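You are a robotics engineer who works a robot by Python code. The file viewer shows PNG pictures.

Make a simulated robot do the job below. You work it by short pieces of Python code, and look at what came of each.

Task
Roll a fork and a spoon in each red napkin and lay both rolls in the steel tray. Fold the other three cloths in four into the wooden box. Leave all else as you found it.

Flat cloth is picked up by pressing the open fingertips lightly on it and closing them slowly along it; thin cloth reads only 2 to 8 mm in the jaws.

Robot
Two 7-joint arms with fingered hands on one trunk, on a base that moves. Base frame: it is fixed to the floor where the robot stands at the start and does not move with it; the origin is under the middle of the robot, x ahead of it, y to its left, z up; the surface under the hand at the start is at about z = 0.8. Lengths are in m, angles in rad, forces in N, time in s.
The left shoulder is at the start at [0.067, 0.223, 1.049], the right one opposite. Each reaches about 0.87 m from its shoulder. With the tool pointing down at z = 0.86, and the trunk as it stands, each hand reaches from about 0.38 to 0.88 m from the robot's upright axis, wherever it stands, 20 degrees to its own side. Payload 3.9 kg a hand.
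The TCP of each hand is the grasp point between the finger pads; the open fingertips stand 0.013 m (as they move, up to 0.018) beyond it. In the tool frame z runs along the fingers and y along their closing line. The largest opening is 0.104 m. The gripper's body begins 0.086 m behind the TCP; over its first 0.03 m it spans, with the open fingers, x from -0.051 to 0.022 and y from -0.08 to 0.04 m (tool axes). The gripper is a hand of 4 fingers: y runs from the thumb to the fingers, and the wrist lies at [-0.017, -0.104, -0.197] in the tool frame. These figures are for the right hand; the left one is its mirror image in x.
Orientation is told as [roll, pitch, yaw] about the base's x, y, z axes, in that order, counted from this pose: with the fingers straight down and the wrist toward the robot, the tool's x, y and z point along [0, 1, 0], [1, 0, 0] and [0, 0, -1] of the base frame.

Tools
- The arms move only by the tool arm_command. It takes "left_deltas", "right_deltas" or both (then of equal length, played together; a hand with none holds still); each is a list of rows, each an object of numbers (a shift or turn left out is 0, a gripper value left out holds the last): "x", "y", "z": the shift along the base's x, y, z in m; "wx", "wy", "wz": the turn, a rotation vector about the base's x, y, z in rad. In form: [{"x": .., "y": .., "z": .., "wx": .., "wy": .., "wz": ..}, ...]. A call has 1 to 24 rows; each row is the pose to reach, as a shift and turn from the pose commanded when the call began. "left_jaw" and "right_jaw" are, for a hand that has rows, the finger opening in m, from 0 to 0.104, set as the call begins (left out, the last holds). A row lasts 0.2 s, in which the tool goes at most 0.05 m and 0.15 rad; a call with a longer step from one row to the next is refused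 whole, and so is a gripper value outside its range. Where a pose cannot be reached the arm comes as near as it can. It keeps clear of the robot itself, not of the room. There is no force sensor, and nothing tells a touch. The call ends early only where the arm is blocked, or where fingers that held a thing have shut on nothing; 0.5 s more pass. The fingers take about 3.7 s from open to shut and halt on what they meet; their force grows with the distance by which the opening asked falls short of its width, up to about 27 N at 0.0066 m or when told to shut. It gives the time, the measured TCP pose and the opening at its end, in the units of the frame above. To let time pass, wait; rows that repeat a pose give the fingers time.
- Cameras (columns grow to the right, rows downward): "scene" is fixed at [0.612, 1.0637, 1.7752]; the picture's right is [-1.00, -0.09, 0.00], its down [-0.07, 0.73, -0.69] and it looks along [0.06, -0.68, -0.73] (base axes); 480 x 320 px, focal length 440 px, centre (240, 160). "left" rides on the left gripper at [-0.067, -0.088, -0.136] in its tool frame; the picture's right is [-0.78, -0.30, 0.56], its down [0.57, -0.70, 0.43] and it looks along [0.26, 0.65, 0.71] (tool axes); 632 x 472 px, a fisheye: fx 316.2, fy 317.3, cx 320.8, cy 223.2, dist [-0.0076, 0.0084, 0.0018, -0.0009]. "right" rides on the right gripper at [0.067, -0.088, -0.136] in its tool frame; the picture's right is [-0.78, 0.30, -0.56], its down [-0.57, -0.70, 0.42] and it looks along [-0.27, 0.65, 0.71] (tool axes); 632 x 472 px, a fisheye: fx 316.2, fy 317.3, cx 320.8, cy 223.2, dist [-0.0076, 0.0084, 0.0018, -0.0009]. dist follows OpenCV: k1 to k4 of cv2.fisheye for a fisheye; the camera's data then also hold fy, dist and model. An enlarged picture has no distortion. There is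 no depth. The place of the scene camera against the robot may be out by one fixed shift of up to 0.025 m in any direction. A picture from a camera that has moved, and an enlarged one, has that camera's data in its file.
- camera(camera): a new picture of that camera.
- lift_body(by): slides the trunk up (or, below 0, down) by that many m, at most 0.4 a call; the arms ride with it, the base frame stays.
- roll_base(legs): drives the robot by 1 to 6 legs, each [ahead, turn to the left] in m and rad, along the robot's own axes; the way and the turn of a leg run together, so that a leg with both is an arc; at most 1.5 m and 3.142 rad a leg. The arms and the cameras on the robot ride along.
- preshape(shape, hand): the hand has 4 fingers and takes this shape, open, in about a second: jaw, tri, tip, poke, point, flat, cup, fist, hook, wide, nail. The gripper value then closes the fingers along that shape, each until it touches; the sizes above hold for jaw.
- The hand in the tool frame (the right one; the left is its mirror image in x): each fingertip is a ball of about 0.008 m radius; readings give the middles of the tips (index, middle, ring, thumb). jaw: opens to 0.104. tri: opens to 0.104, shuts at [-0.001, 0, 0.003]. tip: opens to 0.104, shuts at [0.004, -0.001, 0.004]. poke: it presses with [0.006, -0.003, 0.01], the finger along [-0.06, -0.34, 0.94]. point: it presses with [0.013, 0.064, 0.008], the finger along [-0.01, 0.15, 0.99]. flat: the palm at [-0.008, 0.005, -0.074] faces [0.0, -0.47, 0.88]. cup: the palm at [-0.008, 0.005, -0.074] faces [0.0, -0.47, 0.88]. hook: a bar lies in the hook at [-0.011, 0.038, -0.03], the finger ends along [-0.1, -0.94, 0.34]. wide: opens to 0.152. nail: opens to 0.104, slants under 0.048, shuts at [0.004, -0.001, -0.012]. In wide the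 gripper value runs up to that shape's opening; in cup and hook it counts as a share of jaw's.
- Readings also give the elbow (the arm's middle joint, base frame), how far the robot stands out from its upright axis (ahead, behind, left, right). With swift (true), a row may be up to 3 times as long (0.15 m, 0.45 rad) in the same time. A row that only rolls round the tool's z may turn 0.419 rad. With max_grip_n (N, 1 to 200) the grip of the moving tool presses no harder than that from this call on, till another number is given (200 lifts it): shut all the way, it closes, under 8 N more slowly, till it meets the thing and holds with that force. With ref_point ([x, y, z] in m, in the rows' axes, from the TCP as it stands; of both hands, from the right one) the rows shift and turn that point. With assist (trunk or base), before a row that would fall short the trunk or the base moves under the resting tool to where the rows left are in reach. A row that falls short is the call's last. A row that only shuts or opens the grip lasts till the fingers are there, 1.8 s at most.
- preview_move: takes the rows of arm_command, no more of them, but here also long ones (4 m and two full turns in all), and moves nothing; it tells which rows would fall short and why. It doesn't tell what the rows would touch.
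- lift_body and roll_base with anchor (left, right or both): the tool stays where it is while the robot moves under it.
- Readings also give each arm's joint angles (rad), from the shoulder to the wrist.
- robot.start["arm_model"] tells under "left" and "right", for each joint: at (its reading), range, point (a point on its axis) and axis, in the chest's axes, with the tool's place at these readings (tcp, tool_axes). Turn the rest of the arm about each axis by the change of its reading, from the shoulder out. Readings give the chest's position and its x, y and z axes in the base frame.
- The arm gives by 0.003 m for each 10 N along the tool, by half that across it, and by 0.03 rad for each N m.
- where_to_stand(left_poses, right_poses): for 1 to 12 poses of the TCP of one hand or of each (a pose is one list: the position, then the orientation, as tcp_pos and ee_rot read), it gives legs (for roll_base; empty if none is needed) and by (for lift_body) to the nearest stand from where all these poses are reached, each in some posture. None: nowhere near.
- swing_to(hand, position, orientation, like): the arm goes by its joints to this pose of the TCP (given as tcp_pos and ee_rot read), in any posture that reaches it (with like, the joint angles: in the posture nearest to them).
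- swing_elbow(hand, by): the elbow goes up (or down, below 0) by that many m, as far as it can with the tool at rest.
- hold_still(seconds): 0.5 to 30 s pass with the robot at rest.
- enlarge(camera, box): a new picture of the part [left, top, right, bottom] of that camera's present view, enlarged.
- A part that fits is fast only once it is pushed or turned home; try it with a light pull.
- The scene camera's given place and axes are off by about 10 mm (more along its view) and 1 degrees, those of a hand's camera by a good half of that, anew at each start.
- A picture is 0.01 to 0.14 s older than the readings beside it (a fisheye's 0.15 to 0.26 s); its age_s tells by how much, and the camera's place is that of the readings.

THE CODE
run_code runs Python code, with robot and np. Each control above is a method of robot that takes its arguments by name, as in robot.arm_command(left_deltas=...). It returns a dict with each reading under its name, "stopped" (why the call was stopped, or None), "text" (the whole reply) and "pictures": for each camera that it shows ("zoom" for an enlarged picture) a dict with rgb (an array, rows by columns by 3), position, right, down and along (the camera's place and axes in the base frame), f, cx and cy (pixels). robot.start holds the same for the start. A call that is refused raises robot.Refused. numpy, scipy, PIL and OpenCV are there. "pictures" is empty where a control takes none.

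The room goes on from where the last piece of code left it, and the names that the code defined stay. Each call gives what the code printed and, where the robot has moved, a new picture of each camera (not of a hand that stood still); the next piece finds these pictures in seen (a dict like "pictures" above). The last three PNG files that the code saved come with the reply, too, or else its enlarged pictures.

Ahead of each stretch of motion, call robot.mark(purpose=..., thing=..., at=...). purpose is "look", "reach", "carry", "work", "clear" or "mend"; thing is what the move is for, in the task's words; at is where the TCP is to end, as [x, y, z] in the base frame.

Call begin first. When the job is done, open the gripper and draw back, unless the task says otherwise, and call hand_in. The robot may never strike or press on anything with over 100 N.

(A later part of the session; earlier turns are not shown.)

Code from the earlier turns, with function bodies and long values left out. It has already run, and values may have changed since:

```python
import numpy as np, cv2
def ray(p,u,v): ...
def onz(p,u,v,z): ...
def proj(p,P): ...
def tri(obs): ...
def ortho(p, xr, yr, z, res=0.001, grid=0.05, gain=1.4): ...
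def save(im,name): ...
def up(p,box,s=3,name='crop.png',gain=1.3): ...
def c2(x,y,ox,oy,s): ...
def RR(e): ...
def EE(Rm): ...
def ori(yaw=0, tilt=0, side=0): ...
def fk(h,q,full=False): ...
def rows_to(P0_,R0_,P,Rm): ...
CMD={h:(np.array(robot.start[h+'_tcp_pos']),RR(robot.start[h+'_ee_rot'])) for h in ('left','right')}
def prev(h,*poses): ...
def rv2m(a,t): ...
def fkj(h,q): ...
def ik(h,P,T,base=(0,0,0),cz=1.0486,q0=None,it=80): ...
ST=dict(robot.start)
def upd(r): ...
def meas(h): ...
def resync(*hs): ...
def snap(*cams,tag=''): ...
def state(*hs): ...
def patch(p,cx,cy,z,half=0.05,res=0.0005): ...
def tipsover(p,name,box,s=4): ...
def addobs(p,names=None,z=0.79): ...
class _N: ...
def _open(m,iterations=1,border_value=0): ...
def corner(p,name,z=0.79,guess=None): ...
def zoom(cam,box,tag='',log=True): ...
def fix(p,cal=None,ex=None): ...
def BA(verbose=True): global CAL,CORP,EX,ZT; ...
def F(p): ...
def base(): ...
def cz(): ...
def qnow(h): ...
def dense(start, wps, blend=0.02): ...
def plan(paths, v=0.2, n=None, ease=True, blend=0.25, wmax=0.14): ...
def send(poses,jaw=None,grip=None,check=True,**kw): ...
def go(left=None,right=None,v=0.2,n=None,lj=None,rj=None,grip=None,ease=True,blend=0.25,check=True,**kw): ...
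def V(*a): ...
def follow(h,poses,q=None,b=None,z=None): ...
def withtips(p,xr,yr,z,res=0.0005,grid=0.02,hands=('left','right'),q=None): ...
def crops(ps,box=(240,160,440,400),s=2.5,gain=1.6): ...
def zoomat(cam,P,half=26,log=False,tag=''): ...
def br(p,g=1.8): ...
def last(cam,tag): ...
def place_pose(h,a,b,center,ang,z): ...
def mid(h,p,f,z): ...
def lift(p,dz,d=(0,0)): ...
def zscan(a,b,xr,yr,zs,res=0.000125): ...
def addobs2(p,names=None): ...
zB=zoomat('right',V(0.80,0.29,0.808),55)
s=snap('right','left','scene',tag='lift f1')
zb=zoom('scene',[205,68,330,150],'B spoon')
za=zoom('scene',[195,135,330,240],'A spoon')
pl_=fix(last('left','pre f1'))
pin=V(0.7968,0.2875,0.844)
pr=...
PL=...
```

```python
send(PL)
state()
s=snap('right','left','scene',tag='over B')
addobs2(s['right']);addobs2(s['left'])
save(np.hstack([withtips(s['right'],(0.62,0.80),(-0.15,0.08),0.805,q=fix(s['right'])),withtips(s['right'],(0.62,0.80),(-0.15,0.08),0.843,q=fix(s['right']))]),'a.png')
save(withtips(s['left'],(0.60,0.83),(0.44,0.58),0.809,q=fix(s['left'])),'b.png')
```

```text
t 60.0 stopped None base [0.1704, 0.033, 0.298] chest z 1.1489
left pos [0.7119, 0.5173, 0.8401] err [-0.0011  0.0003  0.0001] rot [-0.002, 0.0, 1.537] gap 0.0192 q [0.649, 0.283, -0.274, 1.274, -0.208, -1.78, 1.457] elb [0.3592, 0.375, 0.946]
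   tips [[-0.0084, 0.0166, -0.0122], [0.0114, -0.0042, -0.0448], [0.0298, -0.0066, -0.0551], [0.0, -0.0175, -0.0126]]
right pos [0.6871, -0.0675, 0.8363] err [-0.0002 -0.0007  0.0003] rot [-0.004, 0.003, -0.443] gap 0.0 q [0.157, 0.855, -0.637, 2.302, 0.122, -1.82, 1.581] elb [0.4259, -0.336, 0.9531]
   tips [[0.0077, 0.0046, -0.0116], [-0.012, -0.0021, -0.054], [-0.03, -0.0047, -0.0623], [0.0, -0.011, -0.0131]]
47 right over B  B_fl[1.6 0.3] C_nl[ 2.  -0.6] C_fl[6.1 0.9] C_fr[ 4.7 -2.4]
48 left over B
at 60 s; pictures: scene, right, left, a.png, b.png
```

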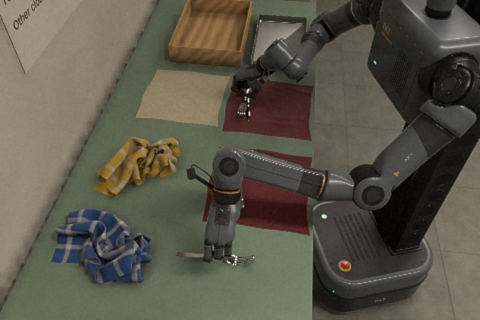

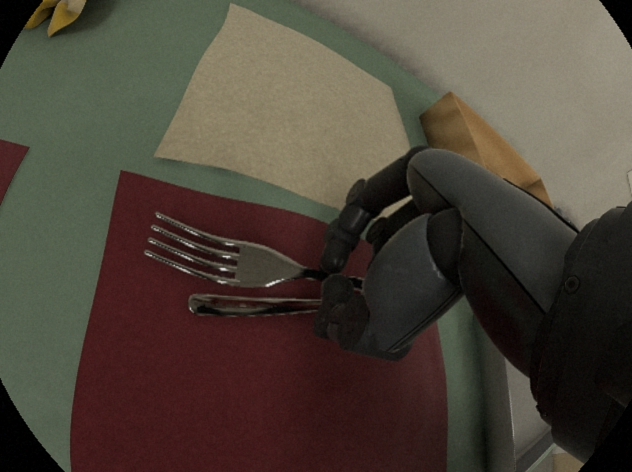

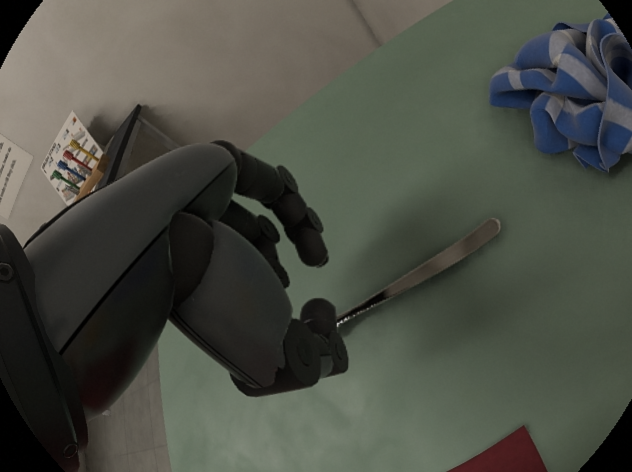

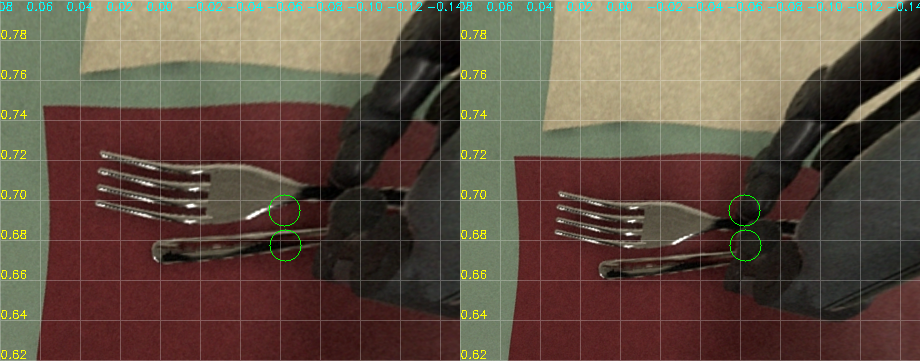

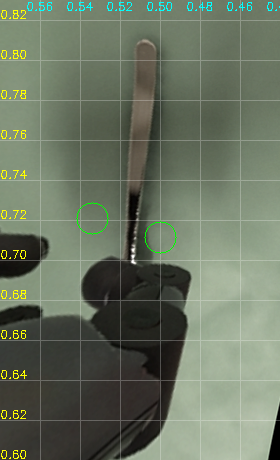

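```python
go(right=pr,left=(V(0.7125,0.5155,0.8005),ori(89)),v=0.05)
state()
robot.mark(purpose='reach',thing='outer fork',at=[0.7125,0.5155,0.8005])
go(right=pr,left=CMD['left'],n=1,rj=0.018,lj=0,grip=6)
state()
zB=zoomat('left',V(0.717,0.513,0.808),55)
robot.mark(purpose='carry',thing='fork onto the left napkin',at=[0.688,0.29,0.815])
go(right=lift(pr,0.04),left=lift(CMD['left'],0.035),v=0.04)
s=snap('right','left','scene',tag='lift f2')
save(br(zB),'a.png')
```

```text
t 61.4 stopped None base [0.1704, 0.033, 0.298] chest z 1.1489
left pos [0.7119, 0.5151, 0.8009] err [-0.0006 -0.0004  0.0004] rot [0.001, 0.0, 1.555] gap 0.0192 q [0.625, 0.258, -0.291, 1.199, -0.222, -1.707, 1.513] elb [0.3551, 0.3678, 0.9391]
   tips [[-0.0084, 0.0166, -0.0122], [0.0114, -0.0042, -0.0448], [0.0298, -0.0066, -0.0551], [0.0, -0.0175, -0.0126]]
right pos [0.6867, -0.0677, 0.8142] err [-0.0006 -0.0009  0.0002] rot [-0.004, 0.003, -0.443] gap 0.0 q [0.133, 0.848, -0.668, 2.264, 0.086, -1.766, 1.597] elb [0.4188, -0.3369, 0.9489]
   tips [[0.0077, 0.0046, -0.0116], [-0.012, -0.0021, -0.054], [-0.03, -0.0047, -0.0623], [0.0, -0.011, -0.0131]]
t 63.1 stopped None base [0.1704, 0.033, 0.298] chest z 1.149
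left pos [0.7121, 0.515, 0.802] err [-0.0004 -0.0005  0.0015] rot [0.0, -0.002, 1.553] gap 0.0 q [0.625, 0.26, -0.291, 1.201, -0.222, -1.707, 1.513] elb [0.3551, 0.3678, 0.9391]
   tips [[-0.0084, 0.0039, -0.0114], [0.0111, -0.0038, -0.0474], [0.0301, -0.0075, -0.0561], [-0.0012, -0.0076, -0.0133]]
right pos [0.687, -0.0678, 0.8144] err [-0.0003 -0.001   0.0004] rot [-0.002, 0.003, -0.443] gap 0.0178 q [0.133, 0.848, -0.667, 2.262, 0.086, -1.766, 1.597] elb [0.42, -0.3371, 0.9492]
   tips [[0.0092, 0.0153, -0.0106], [-0.011, -0.0029, -0.046], [-0.0302, -0.0075, -0.0545], [-0.0005, -0.0181, -0.0139]]
at 65 s; pictures: scene, right, left, a.png
```

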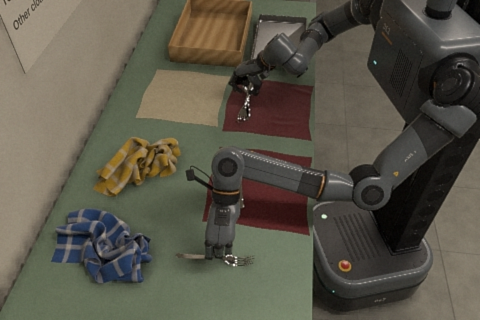

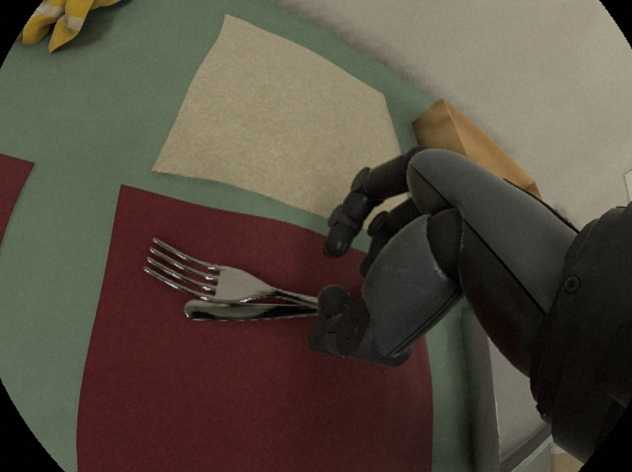

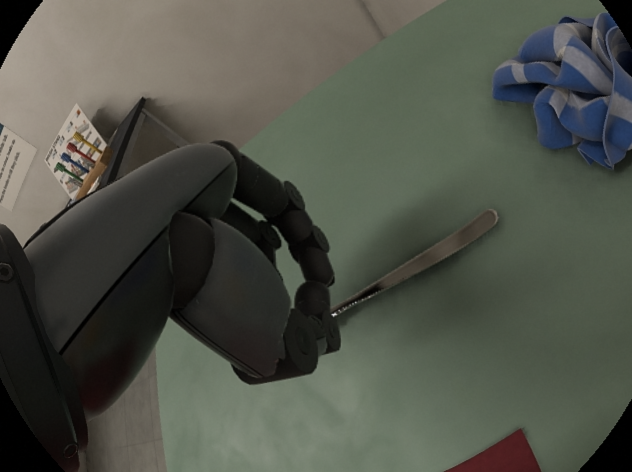

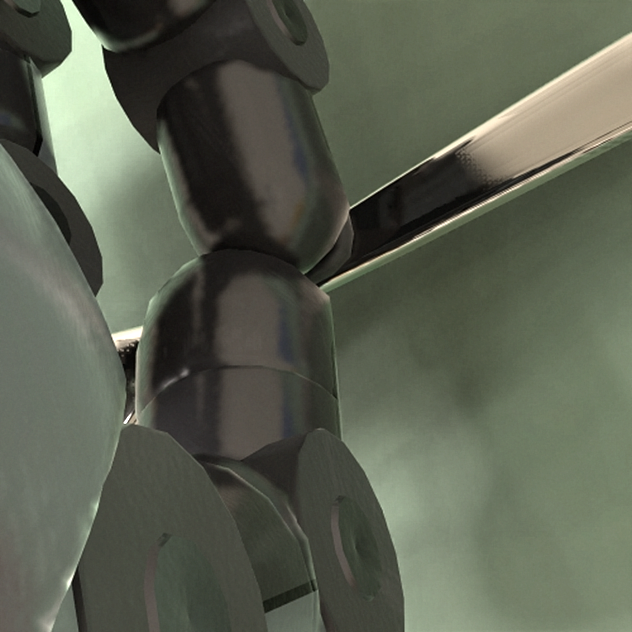

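```python
robot.mark(purpose='mend',thing='outer fork: grip lower',at=[0.7125,0.5155,0.797])
pf=fix(s['left']);print(onz(pf,372,290,0.807),onz(pf,492,217,0.80))
go(left=(V(0.7125,0.5155,0.797),ori(89)),v=0.04,lj=0.018)
state('left')
go(left=CMD['left'],n=1,lj=0,grip=6)
state('left')
zB=zoomat('left',V(0.717,0.513,0.808),55);save(br(zB),'a.png')
tp=np.array(ST['left_fingertips'])
if tp[0,1]-tp[3,1]>0.0135:
    robot.mark(purpose='carry',thing='fork onto the left napkin',at=[0.688,0.29,0.815])
    go(left=lift(CMD['left'],0.04),v=0.04)
    s=snap('left','scene',tag='lift f2')
```

```text
[0.7287 0.5171 0.807 ] [0.8099 0.5136 0.8   ]
t 66.7 stopped None base [0.1704, 0.033, 0.298] chest z 1.1486
left pos [0.712, 0.5151, 0.7976] err [-0.0005 -0.0004  0.0006] rot [0.001, 0.0, 1.553] gap 0.0182 q [0.625, 0.269, -0.307, 1.196, -0.206, -1.703, 1.525] elb [0.354, 0.3701, 0.9389]
   tips [[-0.0095, 0.0159, -0.0121], [0.0109, -0.0034, -0.0459], [0.0297, -0.0071, -0.0542], [0.0003, -0.018, -0.0124]]
t 68.2 stopped None base [0.1704, 0.033, 0.298] chest z 1.1486
left pos [0.712, 0.5151, 0.7979] err [-0.0005 -0.0004  0.0009] rot [0.0, 0.0, 1.555] gap 0.004 q [0.625, 0.269, -0.307, 1.196, -0.206, -1.703, 1.527] elb [0.354, 0.3701, 0.9389]
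   tips [[-0.0078, 0.0071, -0.012], [0.0106, -0.004, -0.0508], [0.0307, -0.0068, -0.0589], [-0.0004, -0.0105, -0.0144]]
at 70 s; pictures: scene, a.png
```

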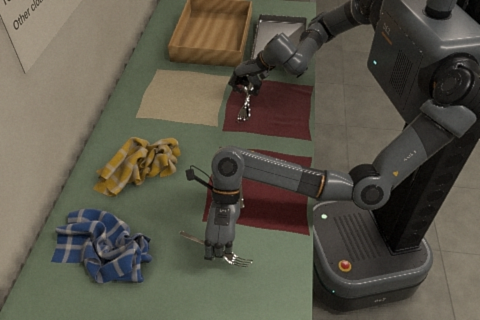

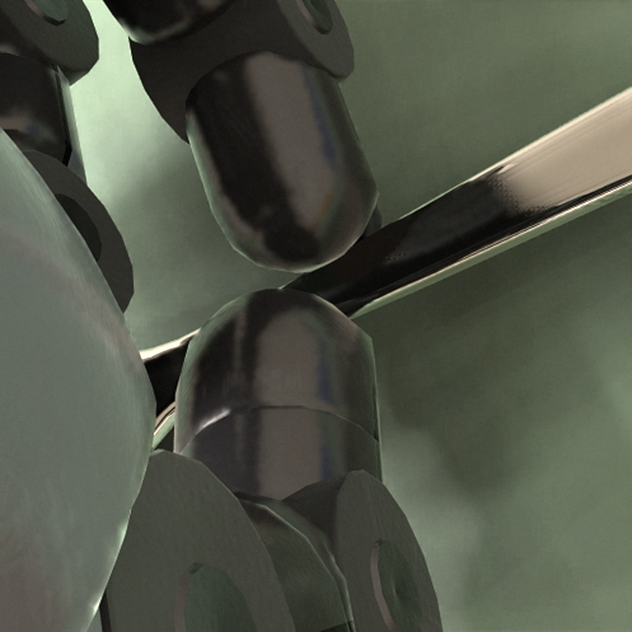

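```python
save(s['left']['rgb'],'a.png')
z=zoom('scene',[170,215,275,285],log=False);save(br(z,1.3),'b.png')
state('left')
```

```text
t 69.9 stopped None base [0.1704, 0.033, 0.298] chest z 1.1486
left pos [0.7125, 0.5157, 0.8379] err [0.     0.0002 0.0009] rot [0.0, 0.0, 1.553] gap 0.0008 q [0.656, 0.279, -0.279, 1.26, -0.206, -1.785, 1.475] elb [0.3609, 0.3741, 0.947]
   tips [[-0.0081, 0.0044, -0.0116], [0.0113, -0.0032, -0.0551], [0.0302, -0.0058, -0.0633], [0.0, -0.01, -0.0135]]
at 70 s; pictures: a.png, b.png
```

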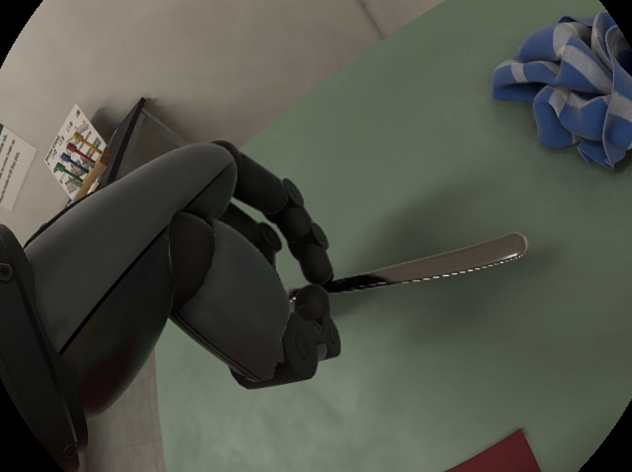

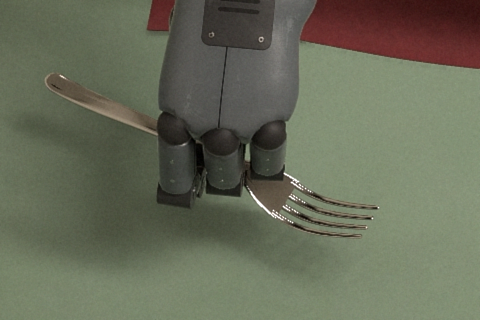

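```python
he,e=tri([(fix(s['left']),527,243),(fix(z),46,80)]);print(he,e)
P,T=meas('left');pin=P+T@V(-0.004,-0.003,-0.009)
d=pin-he;print(np.degrees(np.arctan2(d[1],d[0])),np.linalg.norm(d),d[2])
pl=place_pose('left',he,pin+d,(0.686,0.289),87,0.814)
print(pl[0],np.degrees(EE(pl[1])))
go(left=[mid('left',pl,0.25,0.865),lift(pl,0.032),lift(pl,0.024)],v=[0.1,0.14,0.08])
s=snap('left','scene',tag='over A');addobs2(s['left'])
save(np.hstack([withtips(s['left'],(0.62,0.80),(0.12,0.40),0.81,q=fix(s['left'])),withtips(s['left'],(0.62,0.80),(0.12,0.40),0.84,q=fix(s['left']))]),'a.png')
```

```text
[0.8072 0.476  0.8402] [0.0008, 0.0008]
158.00747029881322 0.09812478390585813 0.006745026072150995
[0.6876 0.2937 0.814 ] [ 0.      0.     17.9925]
55 left over A  A_fr[-0.4  0.8]
at 73 s; pictures: scene, left, a.png
```

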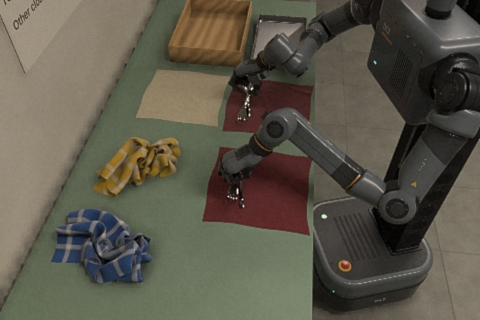

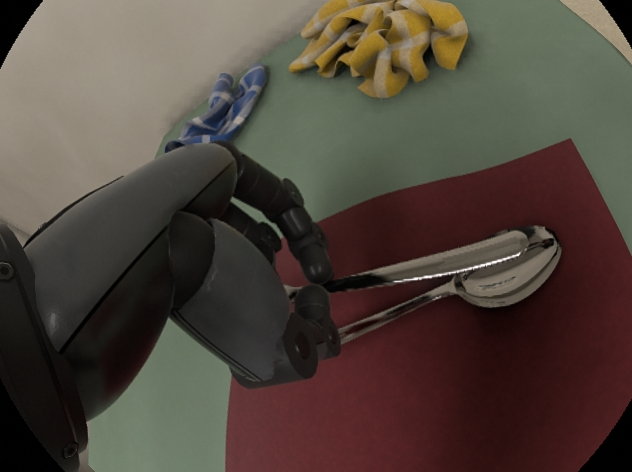

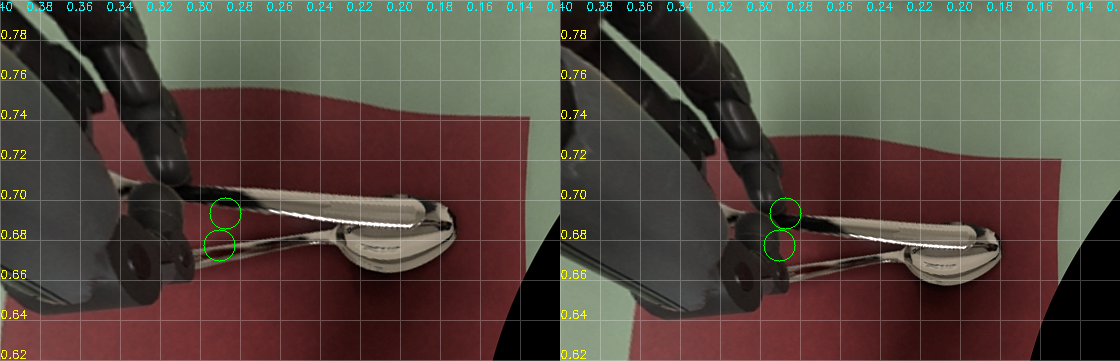

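```python
pl=(pl[0]+V(-0.003,0,-0.001),pl[1])
go(left=pl,v=0.05)
robot.mark(purpose='clear',thing='fork',at=[0.70,0.33,0.87])
go(left=pl,n=1,lj=0.018)
go(left=[lift(pl,0.03),(V(0.72,0.385,0.875),ori(0))],v=[0.08,0.15])
def scan(tests,stands,q0=None):
    for h,n,P,T in tests:
        s='%5s %7s '%(h,n)
        for b,z in stands:
            q,e,m,el=ik(h,P,T,b,z,qN2 if q0 is None else q0)
            s+=' | e%.3f m%.2f j4 %.1f el %.2f,%.2f'%(e,m,q[3],el[0],el[2])
        print(s)
qN2=np.array([0.5,0.6,-0.6,1.8,0.3,-1.3,0.9])
tests=[('left','far',[0.745,0.40,0.81],ori(-3)),('right','far',[0.735,0.14,0.81],ori(-3)),
('left','flap',[0.64,0.405,0.815],ori(-3,35)),('right','flap',[0.63,0.145,0.815],ori(-3,35)),
('left','near',[0.505,0.415,0.81],ori(-3)),('right','near',[0.49,0.16,0.81],ori(-3)),
('left','top',[0.66,0.41,0.97],ori(-3)),('right','top',[0.65,0.15,0.97],ori(-3)),
('left','over',[0.82,0.40,0.82],ori(-3,0)),('right','over',[0.81,0.14,0.82],ori(-3,0)),
('left','back',[0.68,0.35,0.82],ori(-3,-40)),('right','back',[0.68,0.2,0.82],ori(-3,-40))]
scan(tests,[(base(),1.149),(base(),1.22),((0.122,0.018,0.298),1.2),((0.14,0.024,0.298),1.2)])
```

```text
left     far  | e0.000 m0.87 j4 1.6 el 0.30,0.99 | e0.000 m1.02 j4 1.5 el 0.29,1.04 | e0.000 m1.01 j4 1.3 el 0.29,1.04 | e0.000 m1.05 j4 1.4 el 0.29,1.03
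right     far  | e0.000 m0.37 j4 1.8 el 0.49,0.92 | e0.000 m0.54 j4 1.6 el 0.46,0.97 | e0.000 m0.58 j4 1.5 el 0.45,0.98 | e0.000 m0.54 j4 1.6 el 0.46,0.97
 left    flap  | e0.000 m0.53 j4 2.0 el 0.10,0.94 | e0.000 m0.75 j4 1.8 el 0.10,0.98 | e0.000 m0.82 j4 1.7 el 0.10,0.97 | e0.000 m0.77 j4 1.7 el 0.10,0.97
right    flap  | e0.000 m0.53 j4 1.8 el 0.30,0.86 | e0.000 m0.57 j4 1.6 el 0.31,0.93 | e0.000 m0.55 j4 1.6 el 0.30,0.91 | e0.000 m0.55 j4 1.6 el 0.30,0.91
 left    near  | e0.000 m0.12 j4 2.4 el 0.06,1.04 | e0.000 m0.29 j4 2.2 el 0.07,1.09 | e0.000 m0.37 j4 2.1 el 0.06,1.05 | e0.000 m0.31 j4 2.2 el 0.06,1.06
right    near  | e0.000 m0.28 j4 2.0 el 0.22,0.87 | e0.000 m0.41 j4 1.9 el 0.24,0.94 | e0.000 m0.38 j4 1.9 el 0.24,0.91 | e0.000 m0.37 j4 1.9 el 0.23,0.91
 left     top  | e0.000 m0.39 j4 2.1 el 0.23,1.08 | e0.000 m0.44 j4 2.1 el 0.22,1.10 | e0.000 m0.62 j4 1.9 el 0.22,1.10 | e0.000 m0.54 j4 2.0 el 0.22,1.10
right     top  | e0.000 m0.22 j4 2.3 el 0.60,1.21 | e0.000 m0.03 j4 2.0 el 0.44,0.97 | e0.000 m0.12 j4 2.0 el 0.52,1.06 | e0.000 m0.07 j4 2.1 el 0.53,1.04
 left    over  | e0.000 m1.00 j4 1.3 el 0.37,1.01 | e0.000 m0.92 j4 1.1 el 0.37,1.06 | e0.000 m0.68 j4 0.7 el 0.37,1.08 | e0.000 m0.86 j4 0.9 el 0.37,1.06
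right    over  | e0.000 m0.50 j4 1.6 el 0.53,0.96 | e0.000 m0.65 j4 1.4 el 0.51,1.01 | e0.000 m0.72 j4 1.2 el 0.49,1.02 | e0.000 m0.67 j4 1.3 el 0.50,1.01
 left    back  | e0.000 m0.56 j4 1.4 el 0.40,1.10 | e0.000 m0.59 j4 1.3 el 0.39,1.12 | e0.000 m0.56 j4 0.9 el 0.38,1.11 | e0.000 m0.57 j4 1.1 el 0.39,1.11
right    back  | e0.000 m0.54 j4 1.5 el 0.60,1.08 | e0.000 m0.55 j4 1.4 el 0.58,1.09 | e0.000 m0.53 j4 1.1 el 0.53,1.09 | e0.000 m0.54 j4 1.2 el 0.55,1.09
at 77 s; pictures: scene, left
```

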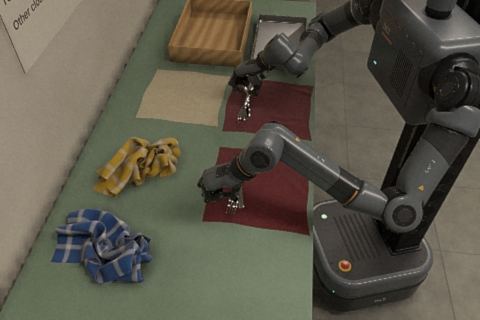

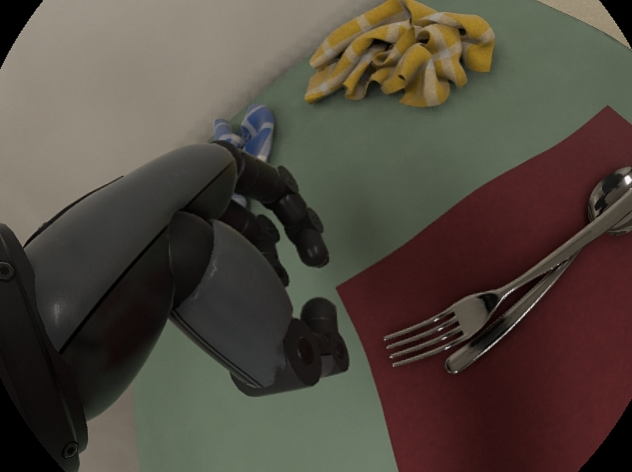

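```python
s=snap('left',tag='A set');addobs2(s['left'])
save(ortho(fix(s['left']),(0.62,0.80),(0.12,0.44),0.806,res=0.0004,grid=0.02),'a.png')
robot.mark(purpose='reach',thing='far corners of the left red napkin',at=[0.743,0.40,0.81])
upd(robot.lift_body(by=0.06)); resync()
upd(robot.preshape(shape='tri',hand='right')); upd(robot.preshape(shape='tri',hand='left'))
go(left=[(V(0.735,0.395,0.89),ori(-3)),(V(0.742,0.398,0.835),ori(-3))],right=[(V(0.72,0.12,0.89),ori(-5)),(V(0.728,0.142,0.835),ori(-3))],lj=0.028,rj=0.028,n=14)
state()
s=snap('left','right',tag='pre flapA');addobs2(s['left']);addobs2(s['right'])
save(np.hstack([withtips(s['left'],(0.64,0.80),(0.30,0.46),ZT,q=fix(s['left']),res=0.0004),withtips(s['right'],(0.64,0.80),(0.09,0.25),ZT,q=fix(s['right']),res=0.0004)]),'b.png')
```

```text
57 left A set  A_fl[2.7 1.7] A_fr[-1.8  1.6]
t 83.7 stopped None base [0.1704, 0.033, 0.298] chest z 1.2092
left pos [0.7414, 0.3979, 0.8356] err [-0.0006 -0.0001  0.0006] rot [0.0, 0.003, -0.052] gap 0.0286 q [0.447, 0.468, -0.422, 1.559, 0.508, -1.126, 0.173] elb [0.2922, 0.4148, 0.9859]
   tips [[-0.0089, 0.0224, 0.0042], [0.0113, 0.0224, 0.0041], [0.0302, -0.0067, -0.0539], [-0.0006, -0.0228, 0.0033]]
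right pos [0.7283, 0.1424, 0.8358] err [0.0003 0.0004 0.0008] rot [0.005, 0.0, -0.058] gap 0.0292 q [0.592, 0.487, -1.011, 1.758, 0.11, -1.559, 1.482] elb [0.5081, -0.1971, 1.001]
   tips [[0.0089, 0.0217, 0.0041], [-0.011, 0.022, 0.0041], [-0.0302, -0.0075, -0.0545], [-0.0006, -0.0229, 0.003]]
58 left pre flapA 
59 right pre flapA  A_fl[2.  2.8]
at 84 s; pictures: scene, right, left, a.png, b.png
```

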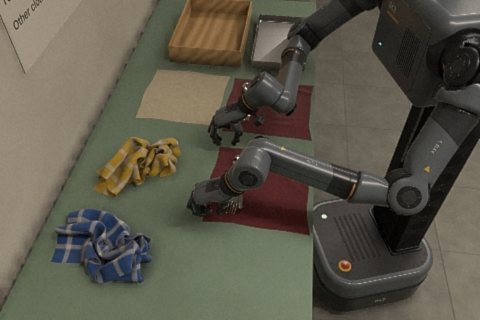

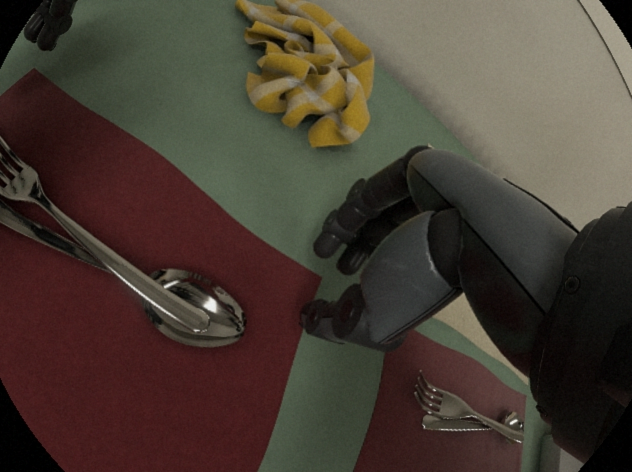

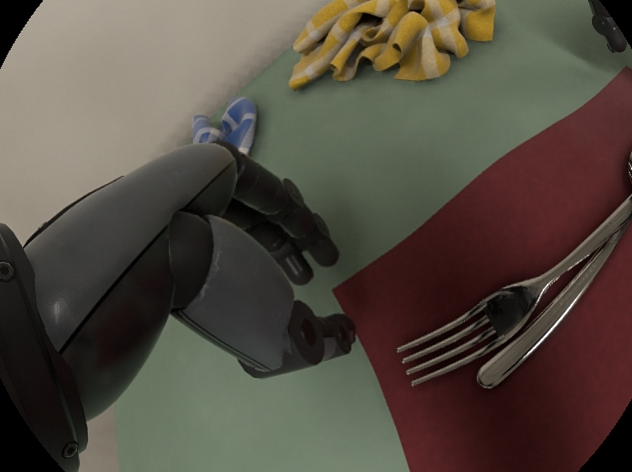

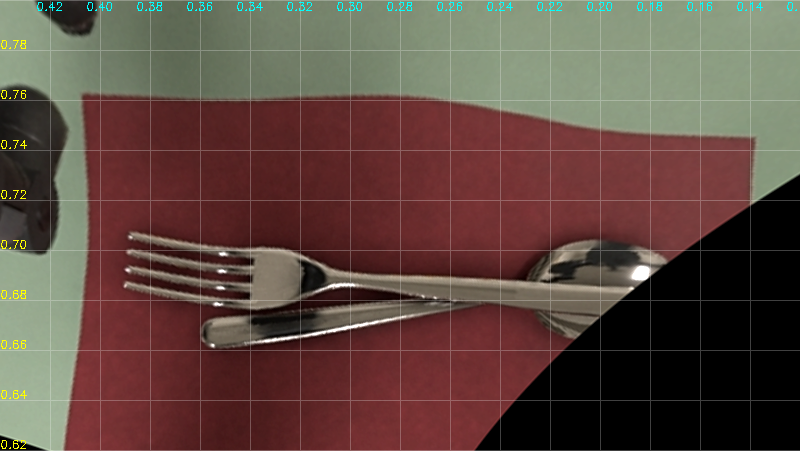

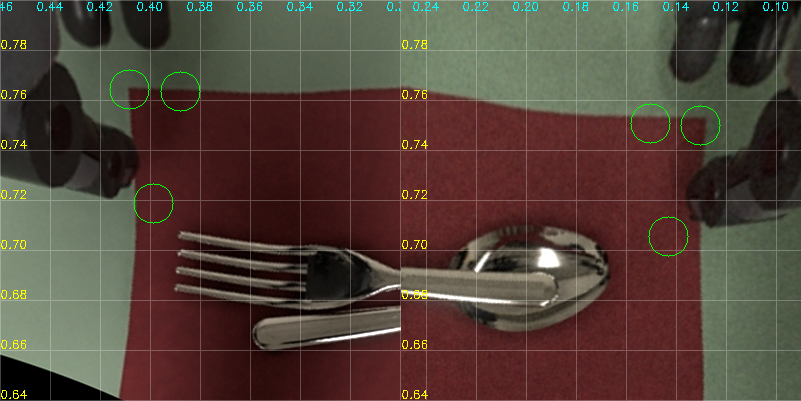

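```python
go(left=(V(0.740,0.396,0.8085),ori(-3)),right=(V(0.728,0.143,0.8085),ori(-3)),v=0.04)
state()
s=snap('left','right',tag='press flapA')
save(crops([s['left'],s['right']]),'a.png')
```

```text
t 85.9 stopped None base [0.1704, 0.033, 0.298] chest z 1.2092
left pos [0.74, 0.3959, 0.8095] err [ 0.     -0.0001  0.001 ] rot [0.0, 0.003, -0.052] gap 0.0294 q [0.428, 0.449, -0.442, 1.51, 0.489, -1.065, 0.166] elb [0.2881, 0.4093, 0.9811]
   tips [[-0.0089, 0.0224, 0.0042], [0.0103, 0.0222, 0.0034], [0.0302, -0.0067, -0.0539], [-0.0001, -0.0231, 0.0028]]
right pos [0.7284, 0.143, 0.8117] err [0.0004 0.     0.0032] rot [0.005, 0.0, -0.058] gap 0.0284 q [0.572, 0.471, -1.033, 1.702, 0.082, -1.503, 1.499] elb [0.5029, -0.1951, 0.995]
   tips [[0.0089, 0.0217, 0.0041], [-0.011, 0.022, 0.0041], [-0.0302, -0.0075, -0.0545], [0.0, -0.0213, 0.0033]]
at 86 s; pictures: scene, right, left, a.png
```

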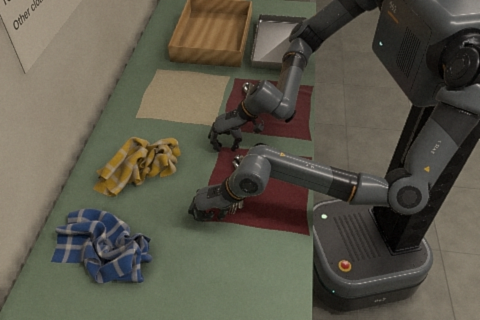

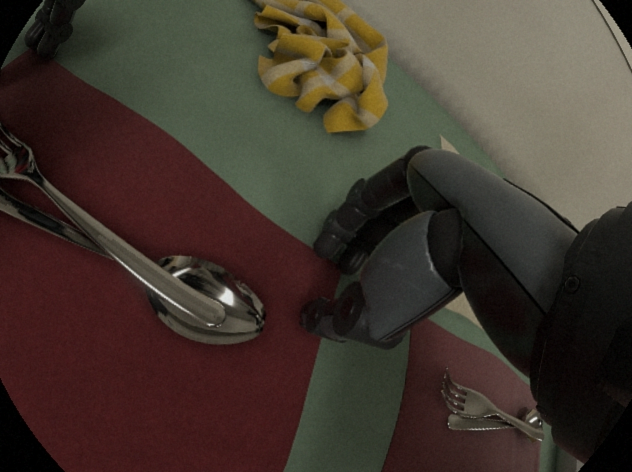

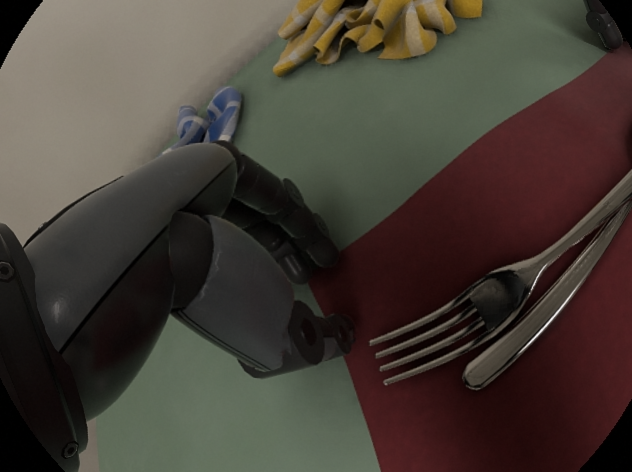

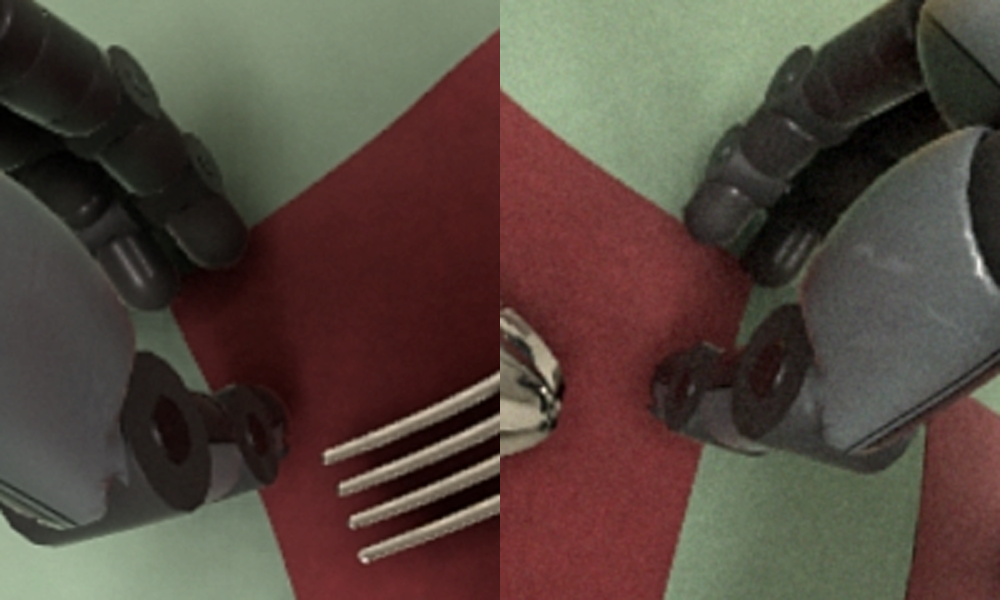

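```python
go(left=(V(0.740,0.396,0.807),ori(-3)),right=(V(0.728,0.143,0.809),ori(-3)),n=1)
state()
go(left=(V(0.727,0.3965,0.807),ori(-3)),right=(V(0.715,0.1435,0.809),ori(-3)),n=6,ease=False,lj=0,rj=0,grip=12)
state()
s=snap('left','right',tag='closed flapA')
save(crops([s['left'],s['right']]),'a.png')
za=zoomat('right',meas('left')[0],40);zb=zoomat('left',meas('right')[0],40)
save(np.hstack([br(za,2.4),br(zb)]),'b.png')
```

```text
t 86.3 stopped None base [0.1704, 0.033, 0.298] chest z 1.2093
left pos [0.7401, 0.3957, 0.8099] err [ 0.0001 -0.0003  0.0029] rot [0.0, 0.002, -0.052] gap 0.0278 q [0.429, 0.449, -0.442, 1.51, 0.489, -1.065, 0.166] elb [0.289, 0.4091, 0.981]
   tips [[-0.0089, 0.0224, 0.0042], [0.0103, 0.0222, 0.0034], [0.0302, -0.0067, -0.0539], [-0.0001, -0.0231, 0.0028]]
right pos [0.7282, 0.1429, 0.8117] err [ 0.0002 -0.0001  0.0027] rot [0.007, -0.002, -0.057] gap 0.0288 q [0.572, 0.471, -1.033, 1.7, 0.082, -1.503, 1.501] elb [0.5021, -0.195, 0.9952]
   tips [[0.0089, 0.0217, 0.0041], [-0.011, 0.022, 0.0041], [-0.0302, -0.0075, -0.0545], [0.0, -0.0213, 0.0033]]
t 88.0 stopped None base [0.1704, 0.033, 0.298] chest z 1.2093
left pos [0.7274, 0.3963, 0.8096] err [ 0.0004 -0.0002  0.0026] rot [0.0, -0.004, -0.054] gap 0.0 q [0.386, 0.464, -0.433, 1.566, 0.482, -1.068, 0.169] elb [0.2749, 0.411, 0.9772]
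   tips [[-0.0072, 0.0046, 0.0044], [0.0111, 0.0034, 0.0046], [0.0302, -0.0067, -0.0539], [-0.0003, -0.0089, 0.003]]
right pos [0.7159, 0.1436, 0.8123] err [0.0009 0.0001 0.0033] rot [0.007, -0.003, -0.057] gap 0.0 q [0.553, 0.469, -1.042, 1.733, 0.059, -1.525, 1.513] elb [0.4981, -0.1969, 0.992]
   tips [[0.0065, 0.0033, 0.0042], [-0.0105, 0.0016, 0.0043], [-0.0302, -0.0075, -0.0545], [-0.0002, -0.0114, 0.0039]]
at 88 s; pictures: scene, right, left, a.png, b.png
```

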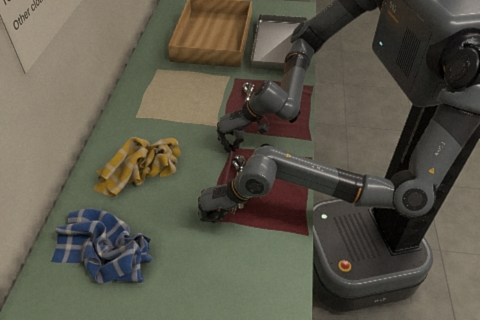

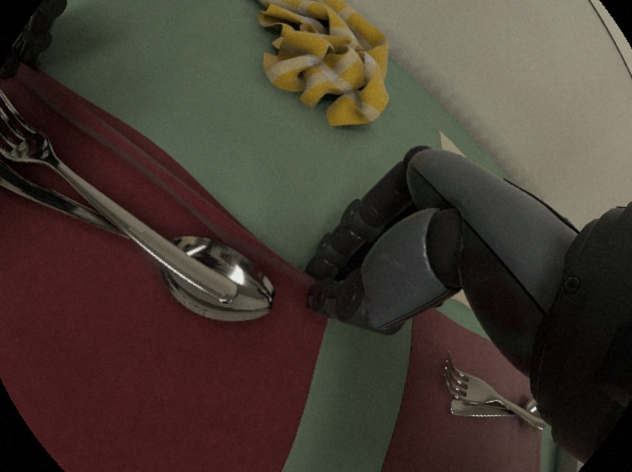

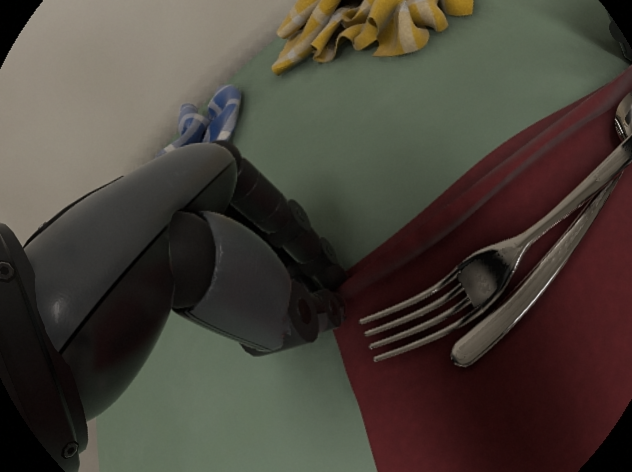

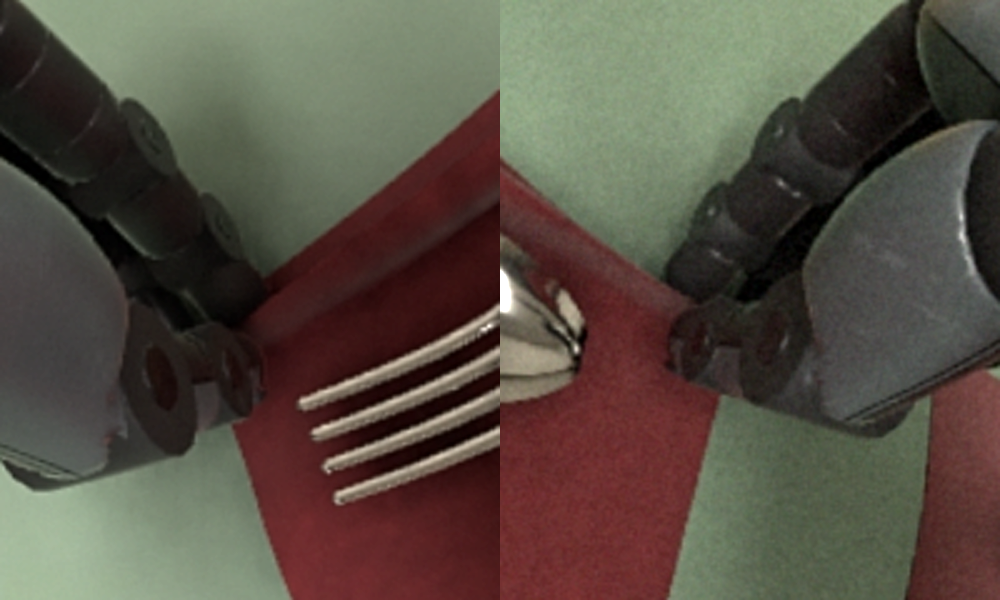

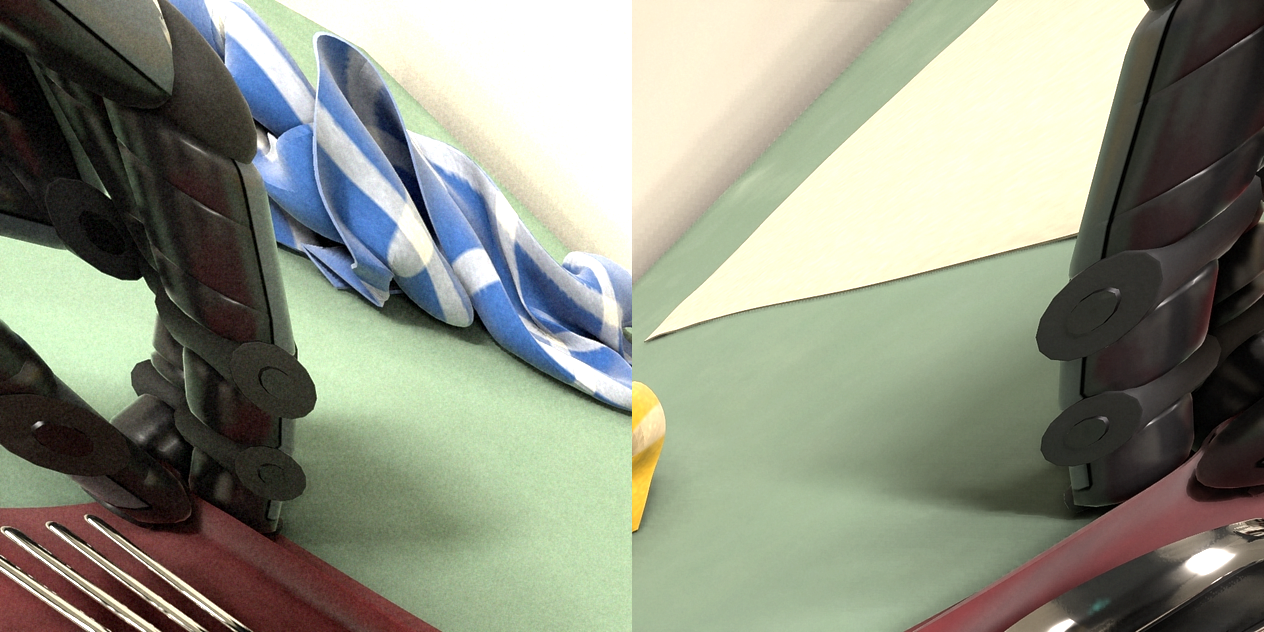

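```python
robot.mark(purpose='work',thing='left red napkin: turn the far edge over fork and spoon',at=[0.65,0.40,0.825])
go(left=[(V(0.724,0.397,0.825),ori(-3,3)),(V(0.708,0.398,0.843),ori(-3,12))],right=[(V(0.712,0.143,0.826),ori(-3,3)),(V(0.696,0.143,0.843),ori(-3,12))],v=0.04,lj=0,rj=0,grip=22)
state()
s=snap('left','right',tag='apex flapA')
z=zoomat('scene',V(0.68,0.27,0.82),55);save(br(z,1.5),'a.png')
```

```text
t 89.9 stopped None base [0.1704, 0.033, 0.298] chest z 1.2084
left pos [0.7083, 0.3978, 0.8434] err [ 0.0003 -0.0002  0.0004] rot [-0.005, -0.208, -0.052] gap 0.0 q [0.204, 0.501, -0.36, 1.798, 0.422, -0.934, 0.176] elb [0.221, 0.413, 0.9609]
   tips [[-0.0074, 0.004, 0.0055], [0.0112, -0.0011, 0.0028], [0.0302, -0.005, -0.0641], [-0.0002, -0.0084, 0.0032]]
right pos [0.6964, 0.1431, 0.8437] err [0.0004 0.0001 0.0007] rot [0.007, -0.21, -0.052] gap 0.0 q [0.536, 0.508, -1.145, 1.857, -0.169, -1.609, 1.609] elb [0.4939, -0.2092, 0.99]
   tips [[0.0062, 0.0031, 0.0049], [-0.0109, -0.0015, 0.0043], [-0.0296, -0.0054, -0.0638], [0.0005, -0.0095, 0.003]]
at 90 s; pictures: scene, right, left, a.png
```

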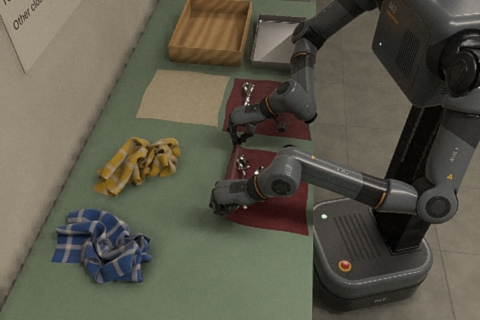

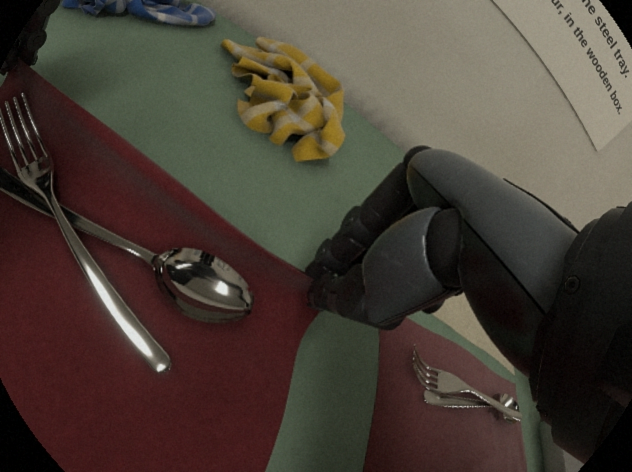

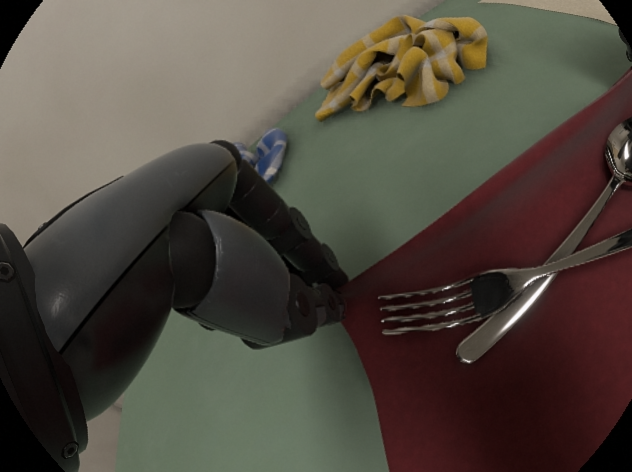

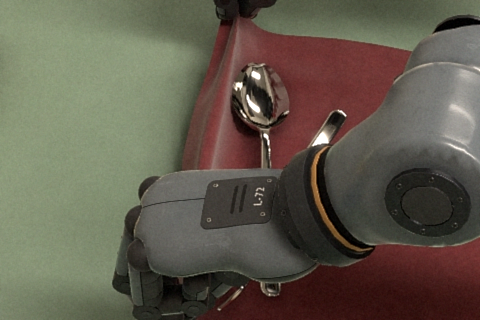

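```python
save(np.hstack([withtips(s['left'],(0.58,0.78),(0.2,0.46),0.805,q=fix(s['left']),res=0.0005),withtips(s['right'],(0.58,0.78),(0.09,0.4),0.805,q=fix(s['right']),res=0.0005)]),'a.png')
za=zoomat('right',V(0.70,0.33,0.82),90);zb=zoomat('left',V(0.69,0.22,0.82),90)
save(np.hstack([br(za,2.6),br(zb,2.2)]),'b.png')
```

```text
at 90 s; pictures: a.png, b.png
```

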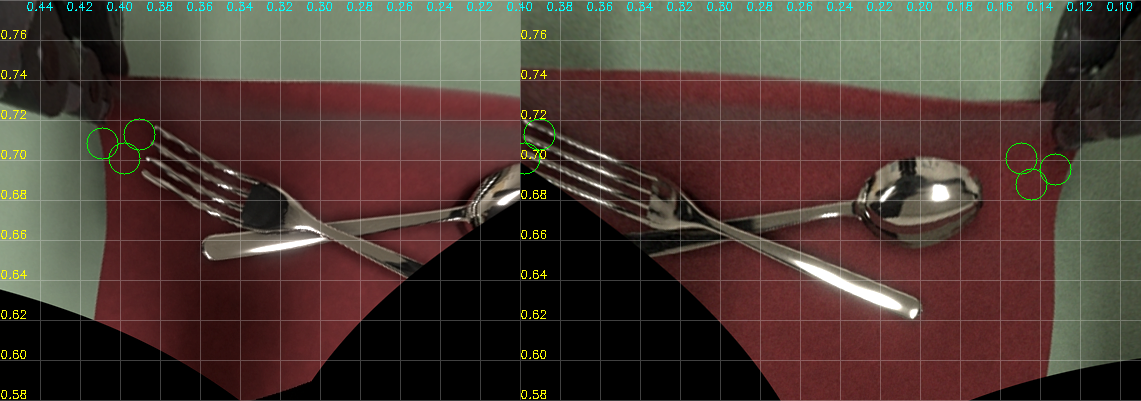

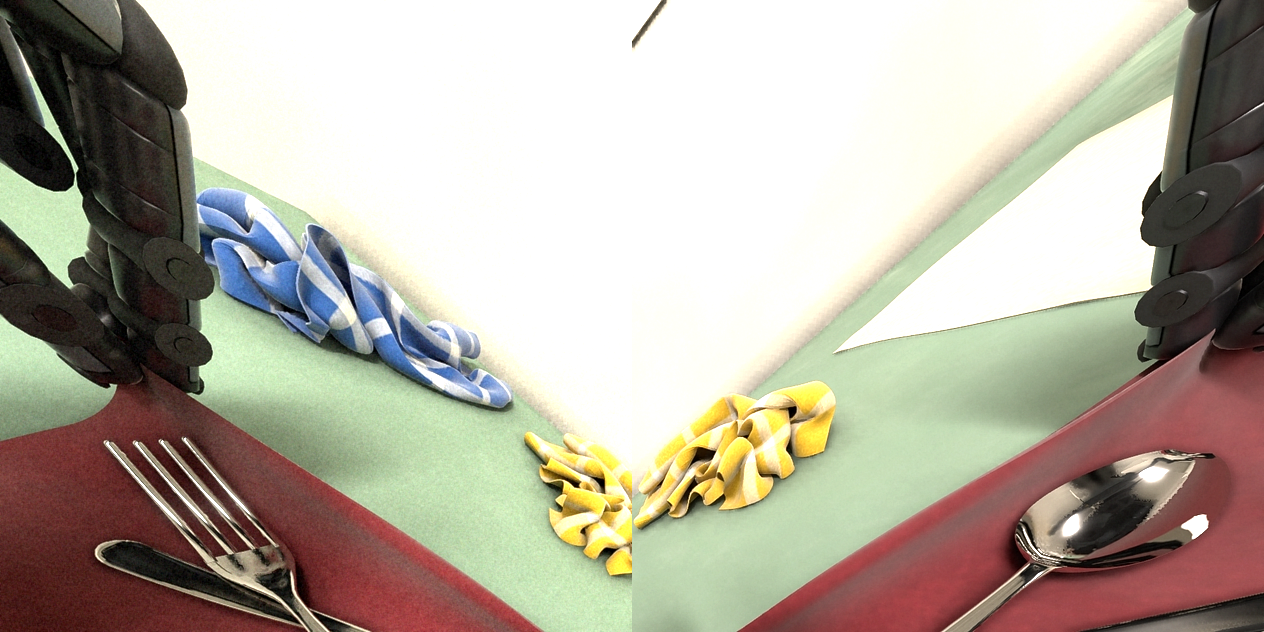

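```python
go(left=[(V(0.68,0.399,0.846),ori(-3,20)),(V(0.645,0.401,0.836),ori(-3,28))],right=[(V(0.667,0.144,0.846),ori(-3,20)),(V(0.63,0.146,0.836),ori(-3,28))],v=0.04)
state()
s=snap('left','right',tag='mid flapA')
z=zoomat('scene',V(0.65,0.27,0.82),55);save(br(z,1.5),'a.png')
za=zoomat('right',V(0.65,0.28,0.82),150);zb=zoomat('left',V(0.65,0.26,0.82),150)
save(np.hstack([br(za,2.6),br(zb,2.2)]),'b.png')
```

```text
t 92.3 stopped None base [0.1704, 0.033, 0.298] chest z 1.2091
left pos [0.6457, 0.4014, 0.8366] err [0.0007 0.0004 0.0006] rot [-0.002, -0.492, -0.052] gap 0.0 q [-0.155, 0.511, -0.293, 1.986, 0.354, -0.525, 0.096] elb [0.115, 0.3891, 0.9521]
   tips [[-0.0074, 0.004, 0.0055], [0.0112, -0.0011, 0.0028], [0.0302, -0.005, -0.0641], [-0.0002, -0.0084, 0.0032]]
right pos [0.6307, 0.1463, 0.8371] err [0.0007 0.0003 0.0011] rot [0.007, -0.492, -0.051] gap 0.0 q [0.475, 0.466, -1.395, 1.848, -0.571, -1.738, 1.791] elb [0.4699, -0.2062, 0.9729]
   tips [[0.0062, 0.0031, 0.0049], [-0.012, -0.0016, 0.0032], [-0.0296, -0.0054, -0.0638], [0.0005, -0.0095, 0.003]]
at 92 s; pictures: scene, right, left, a.png, b.png
```

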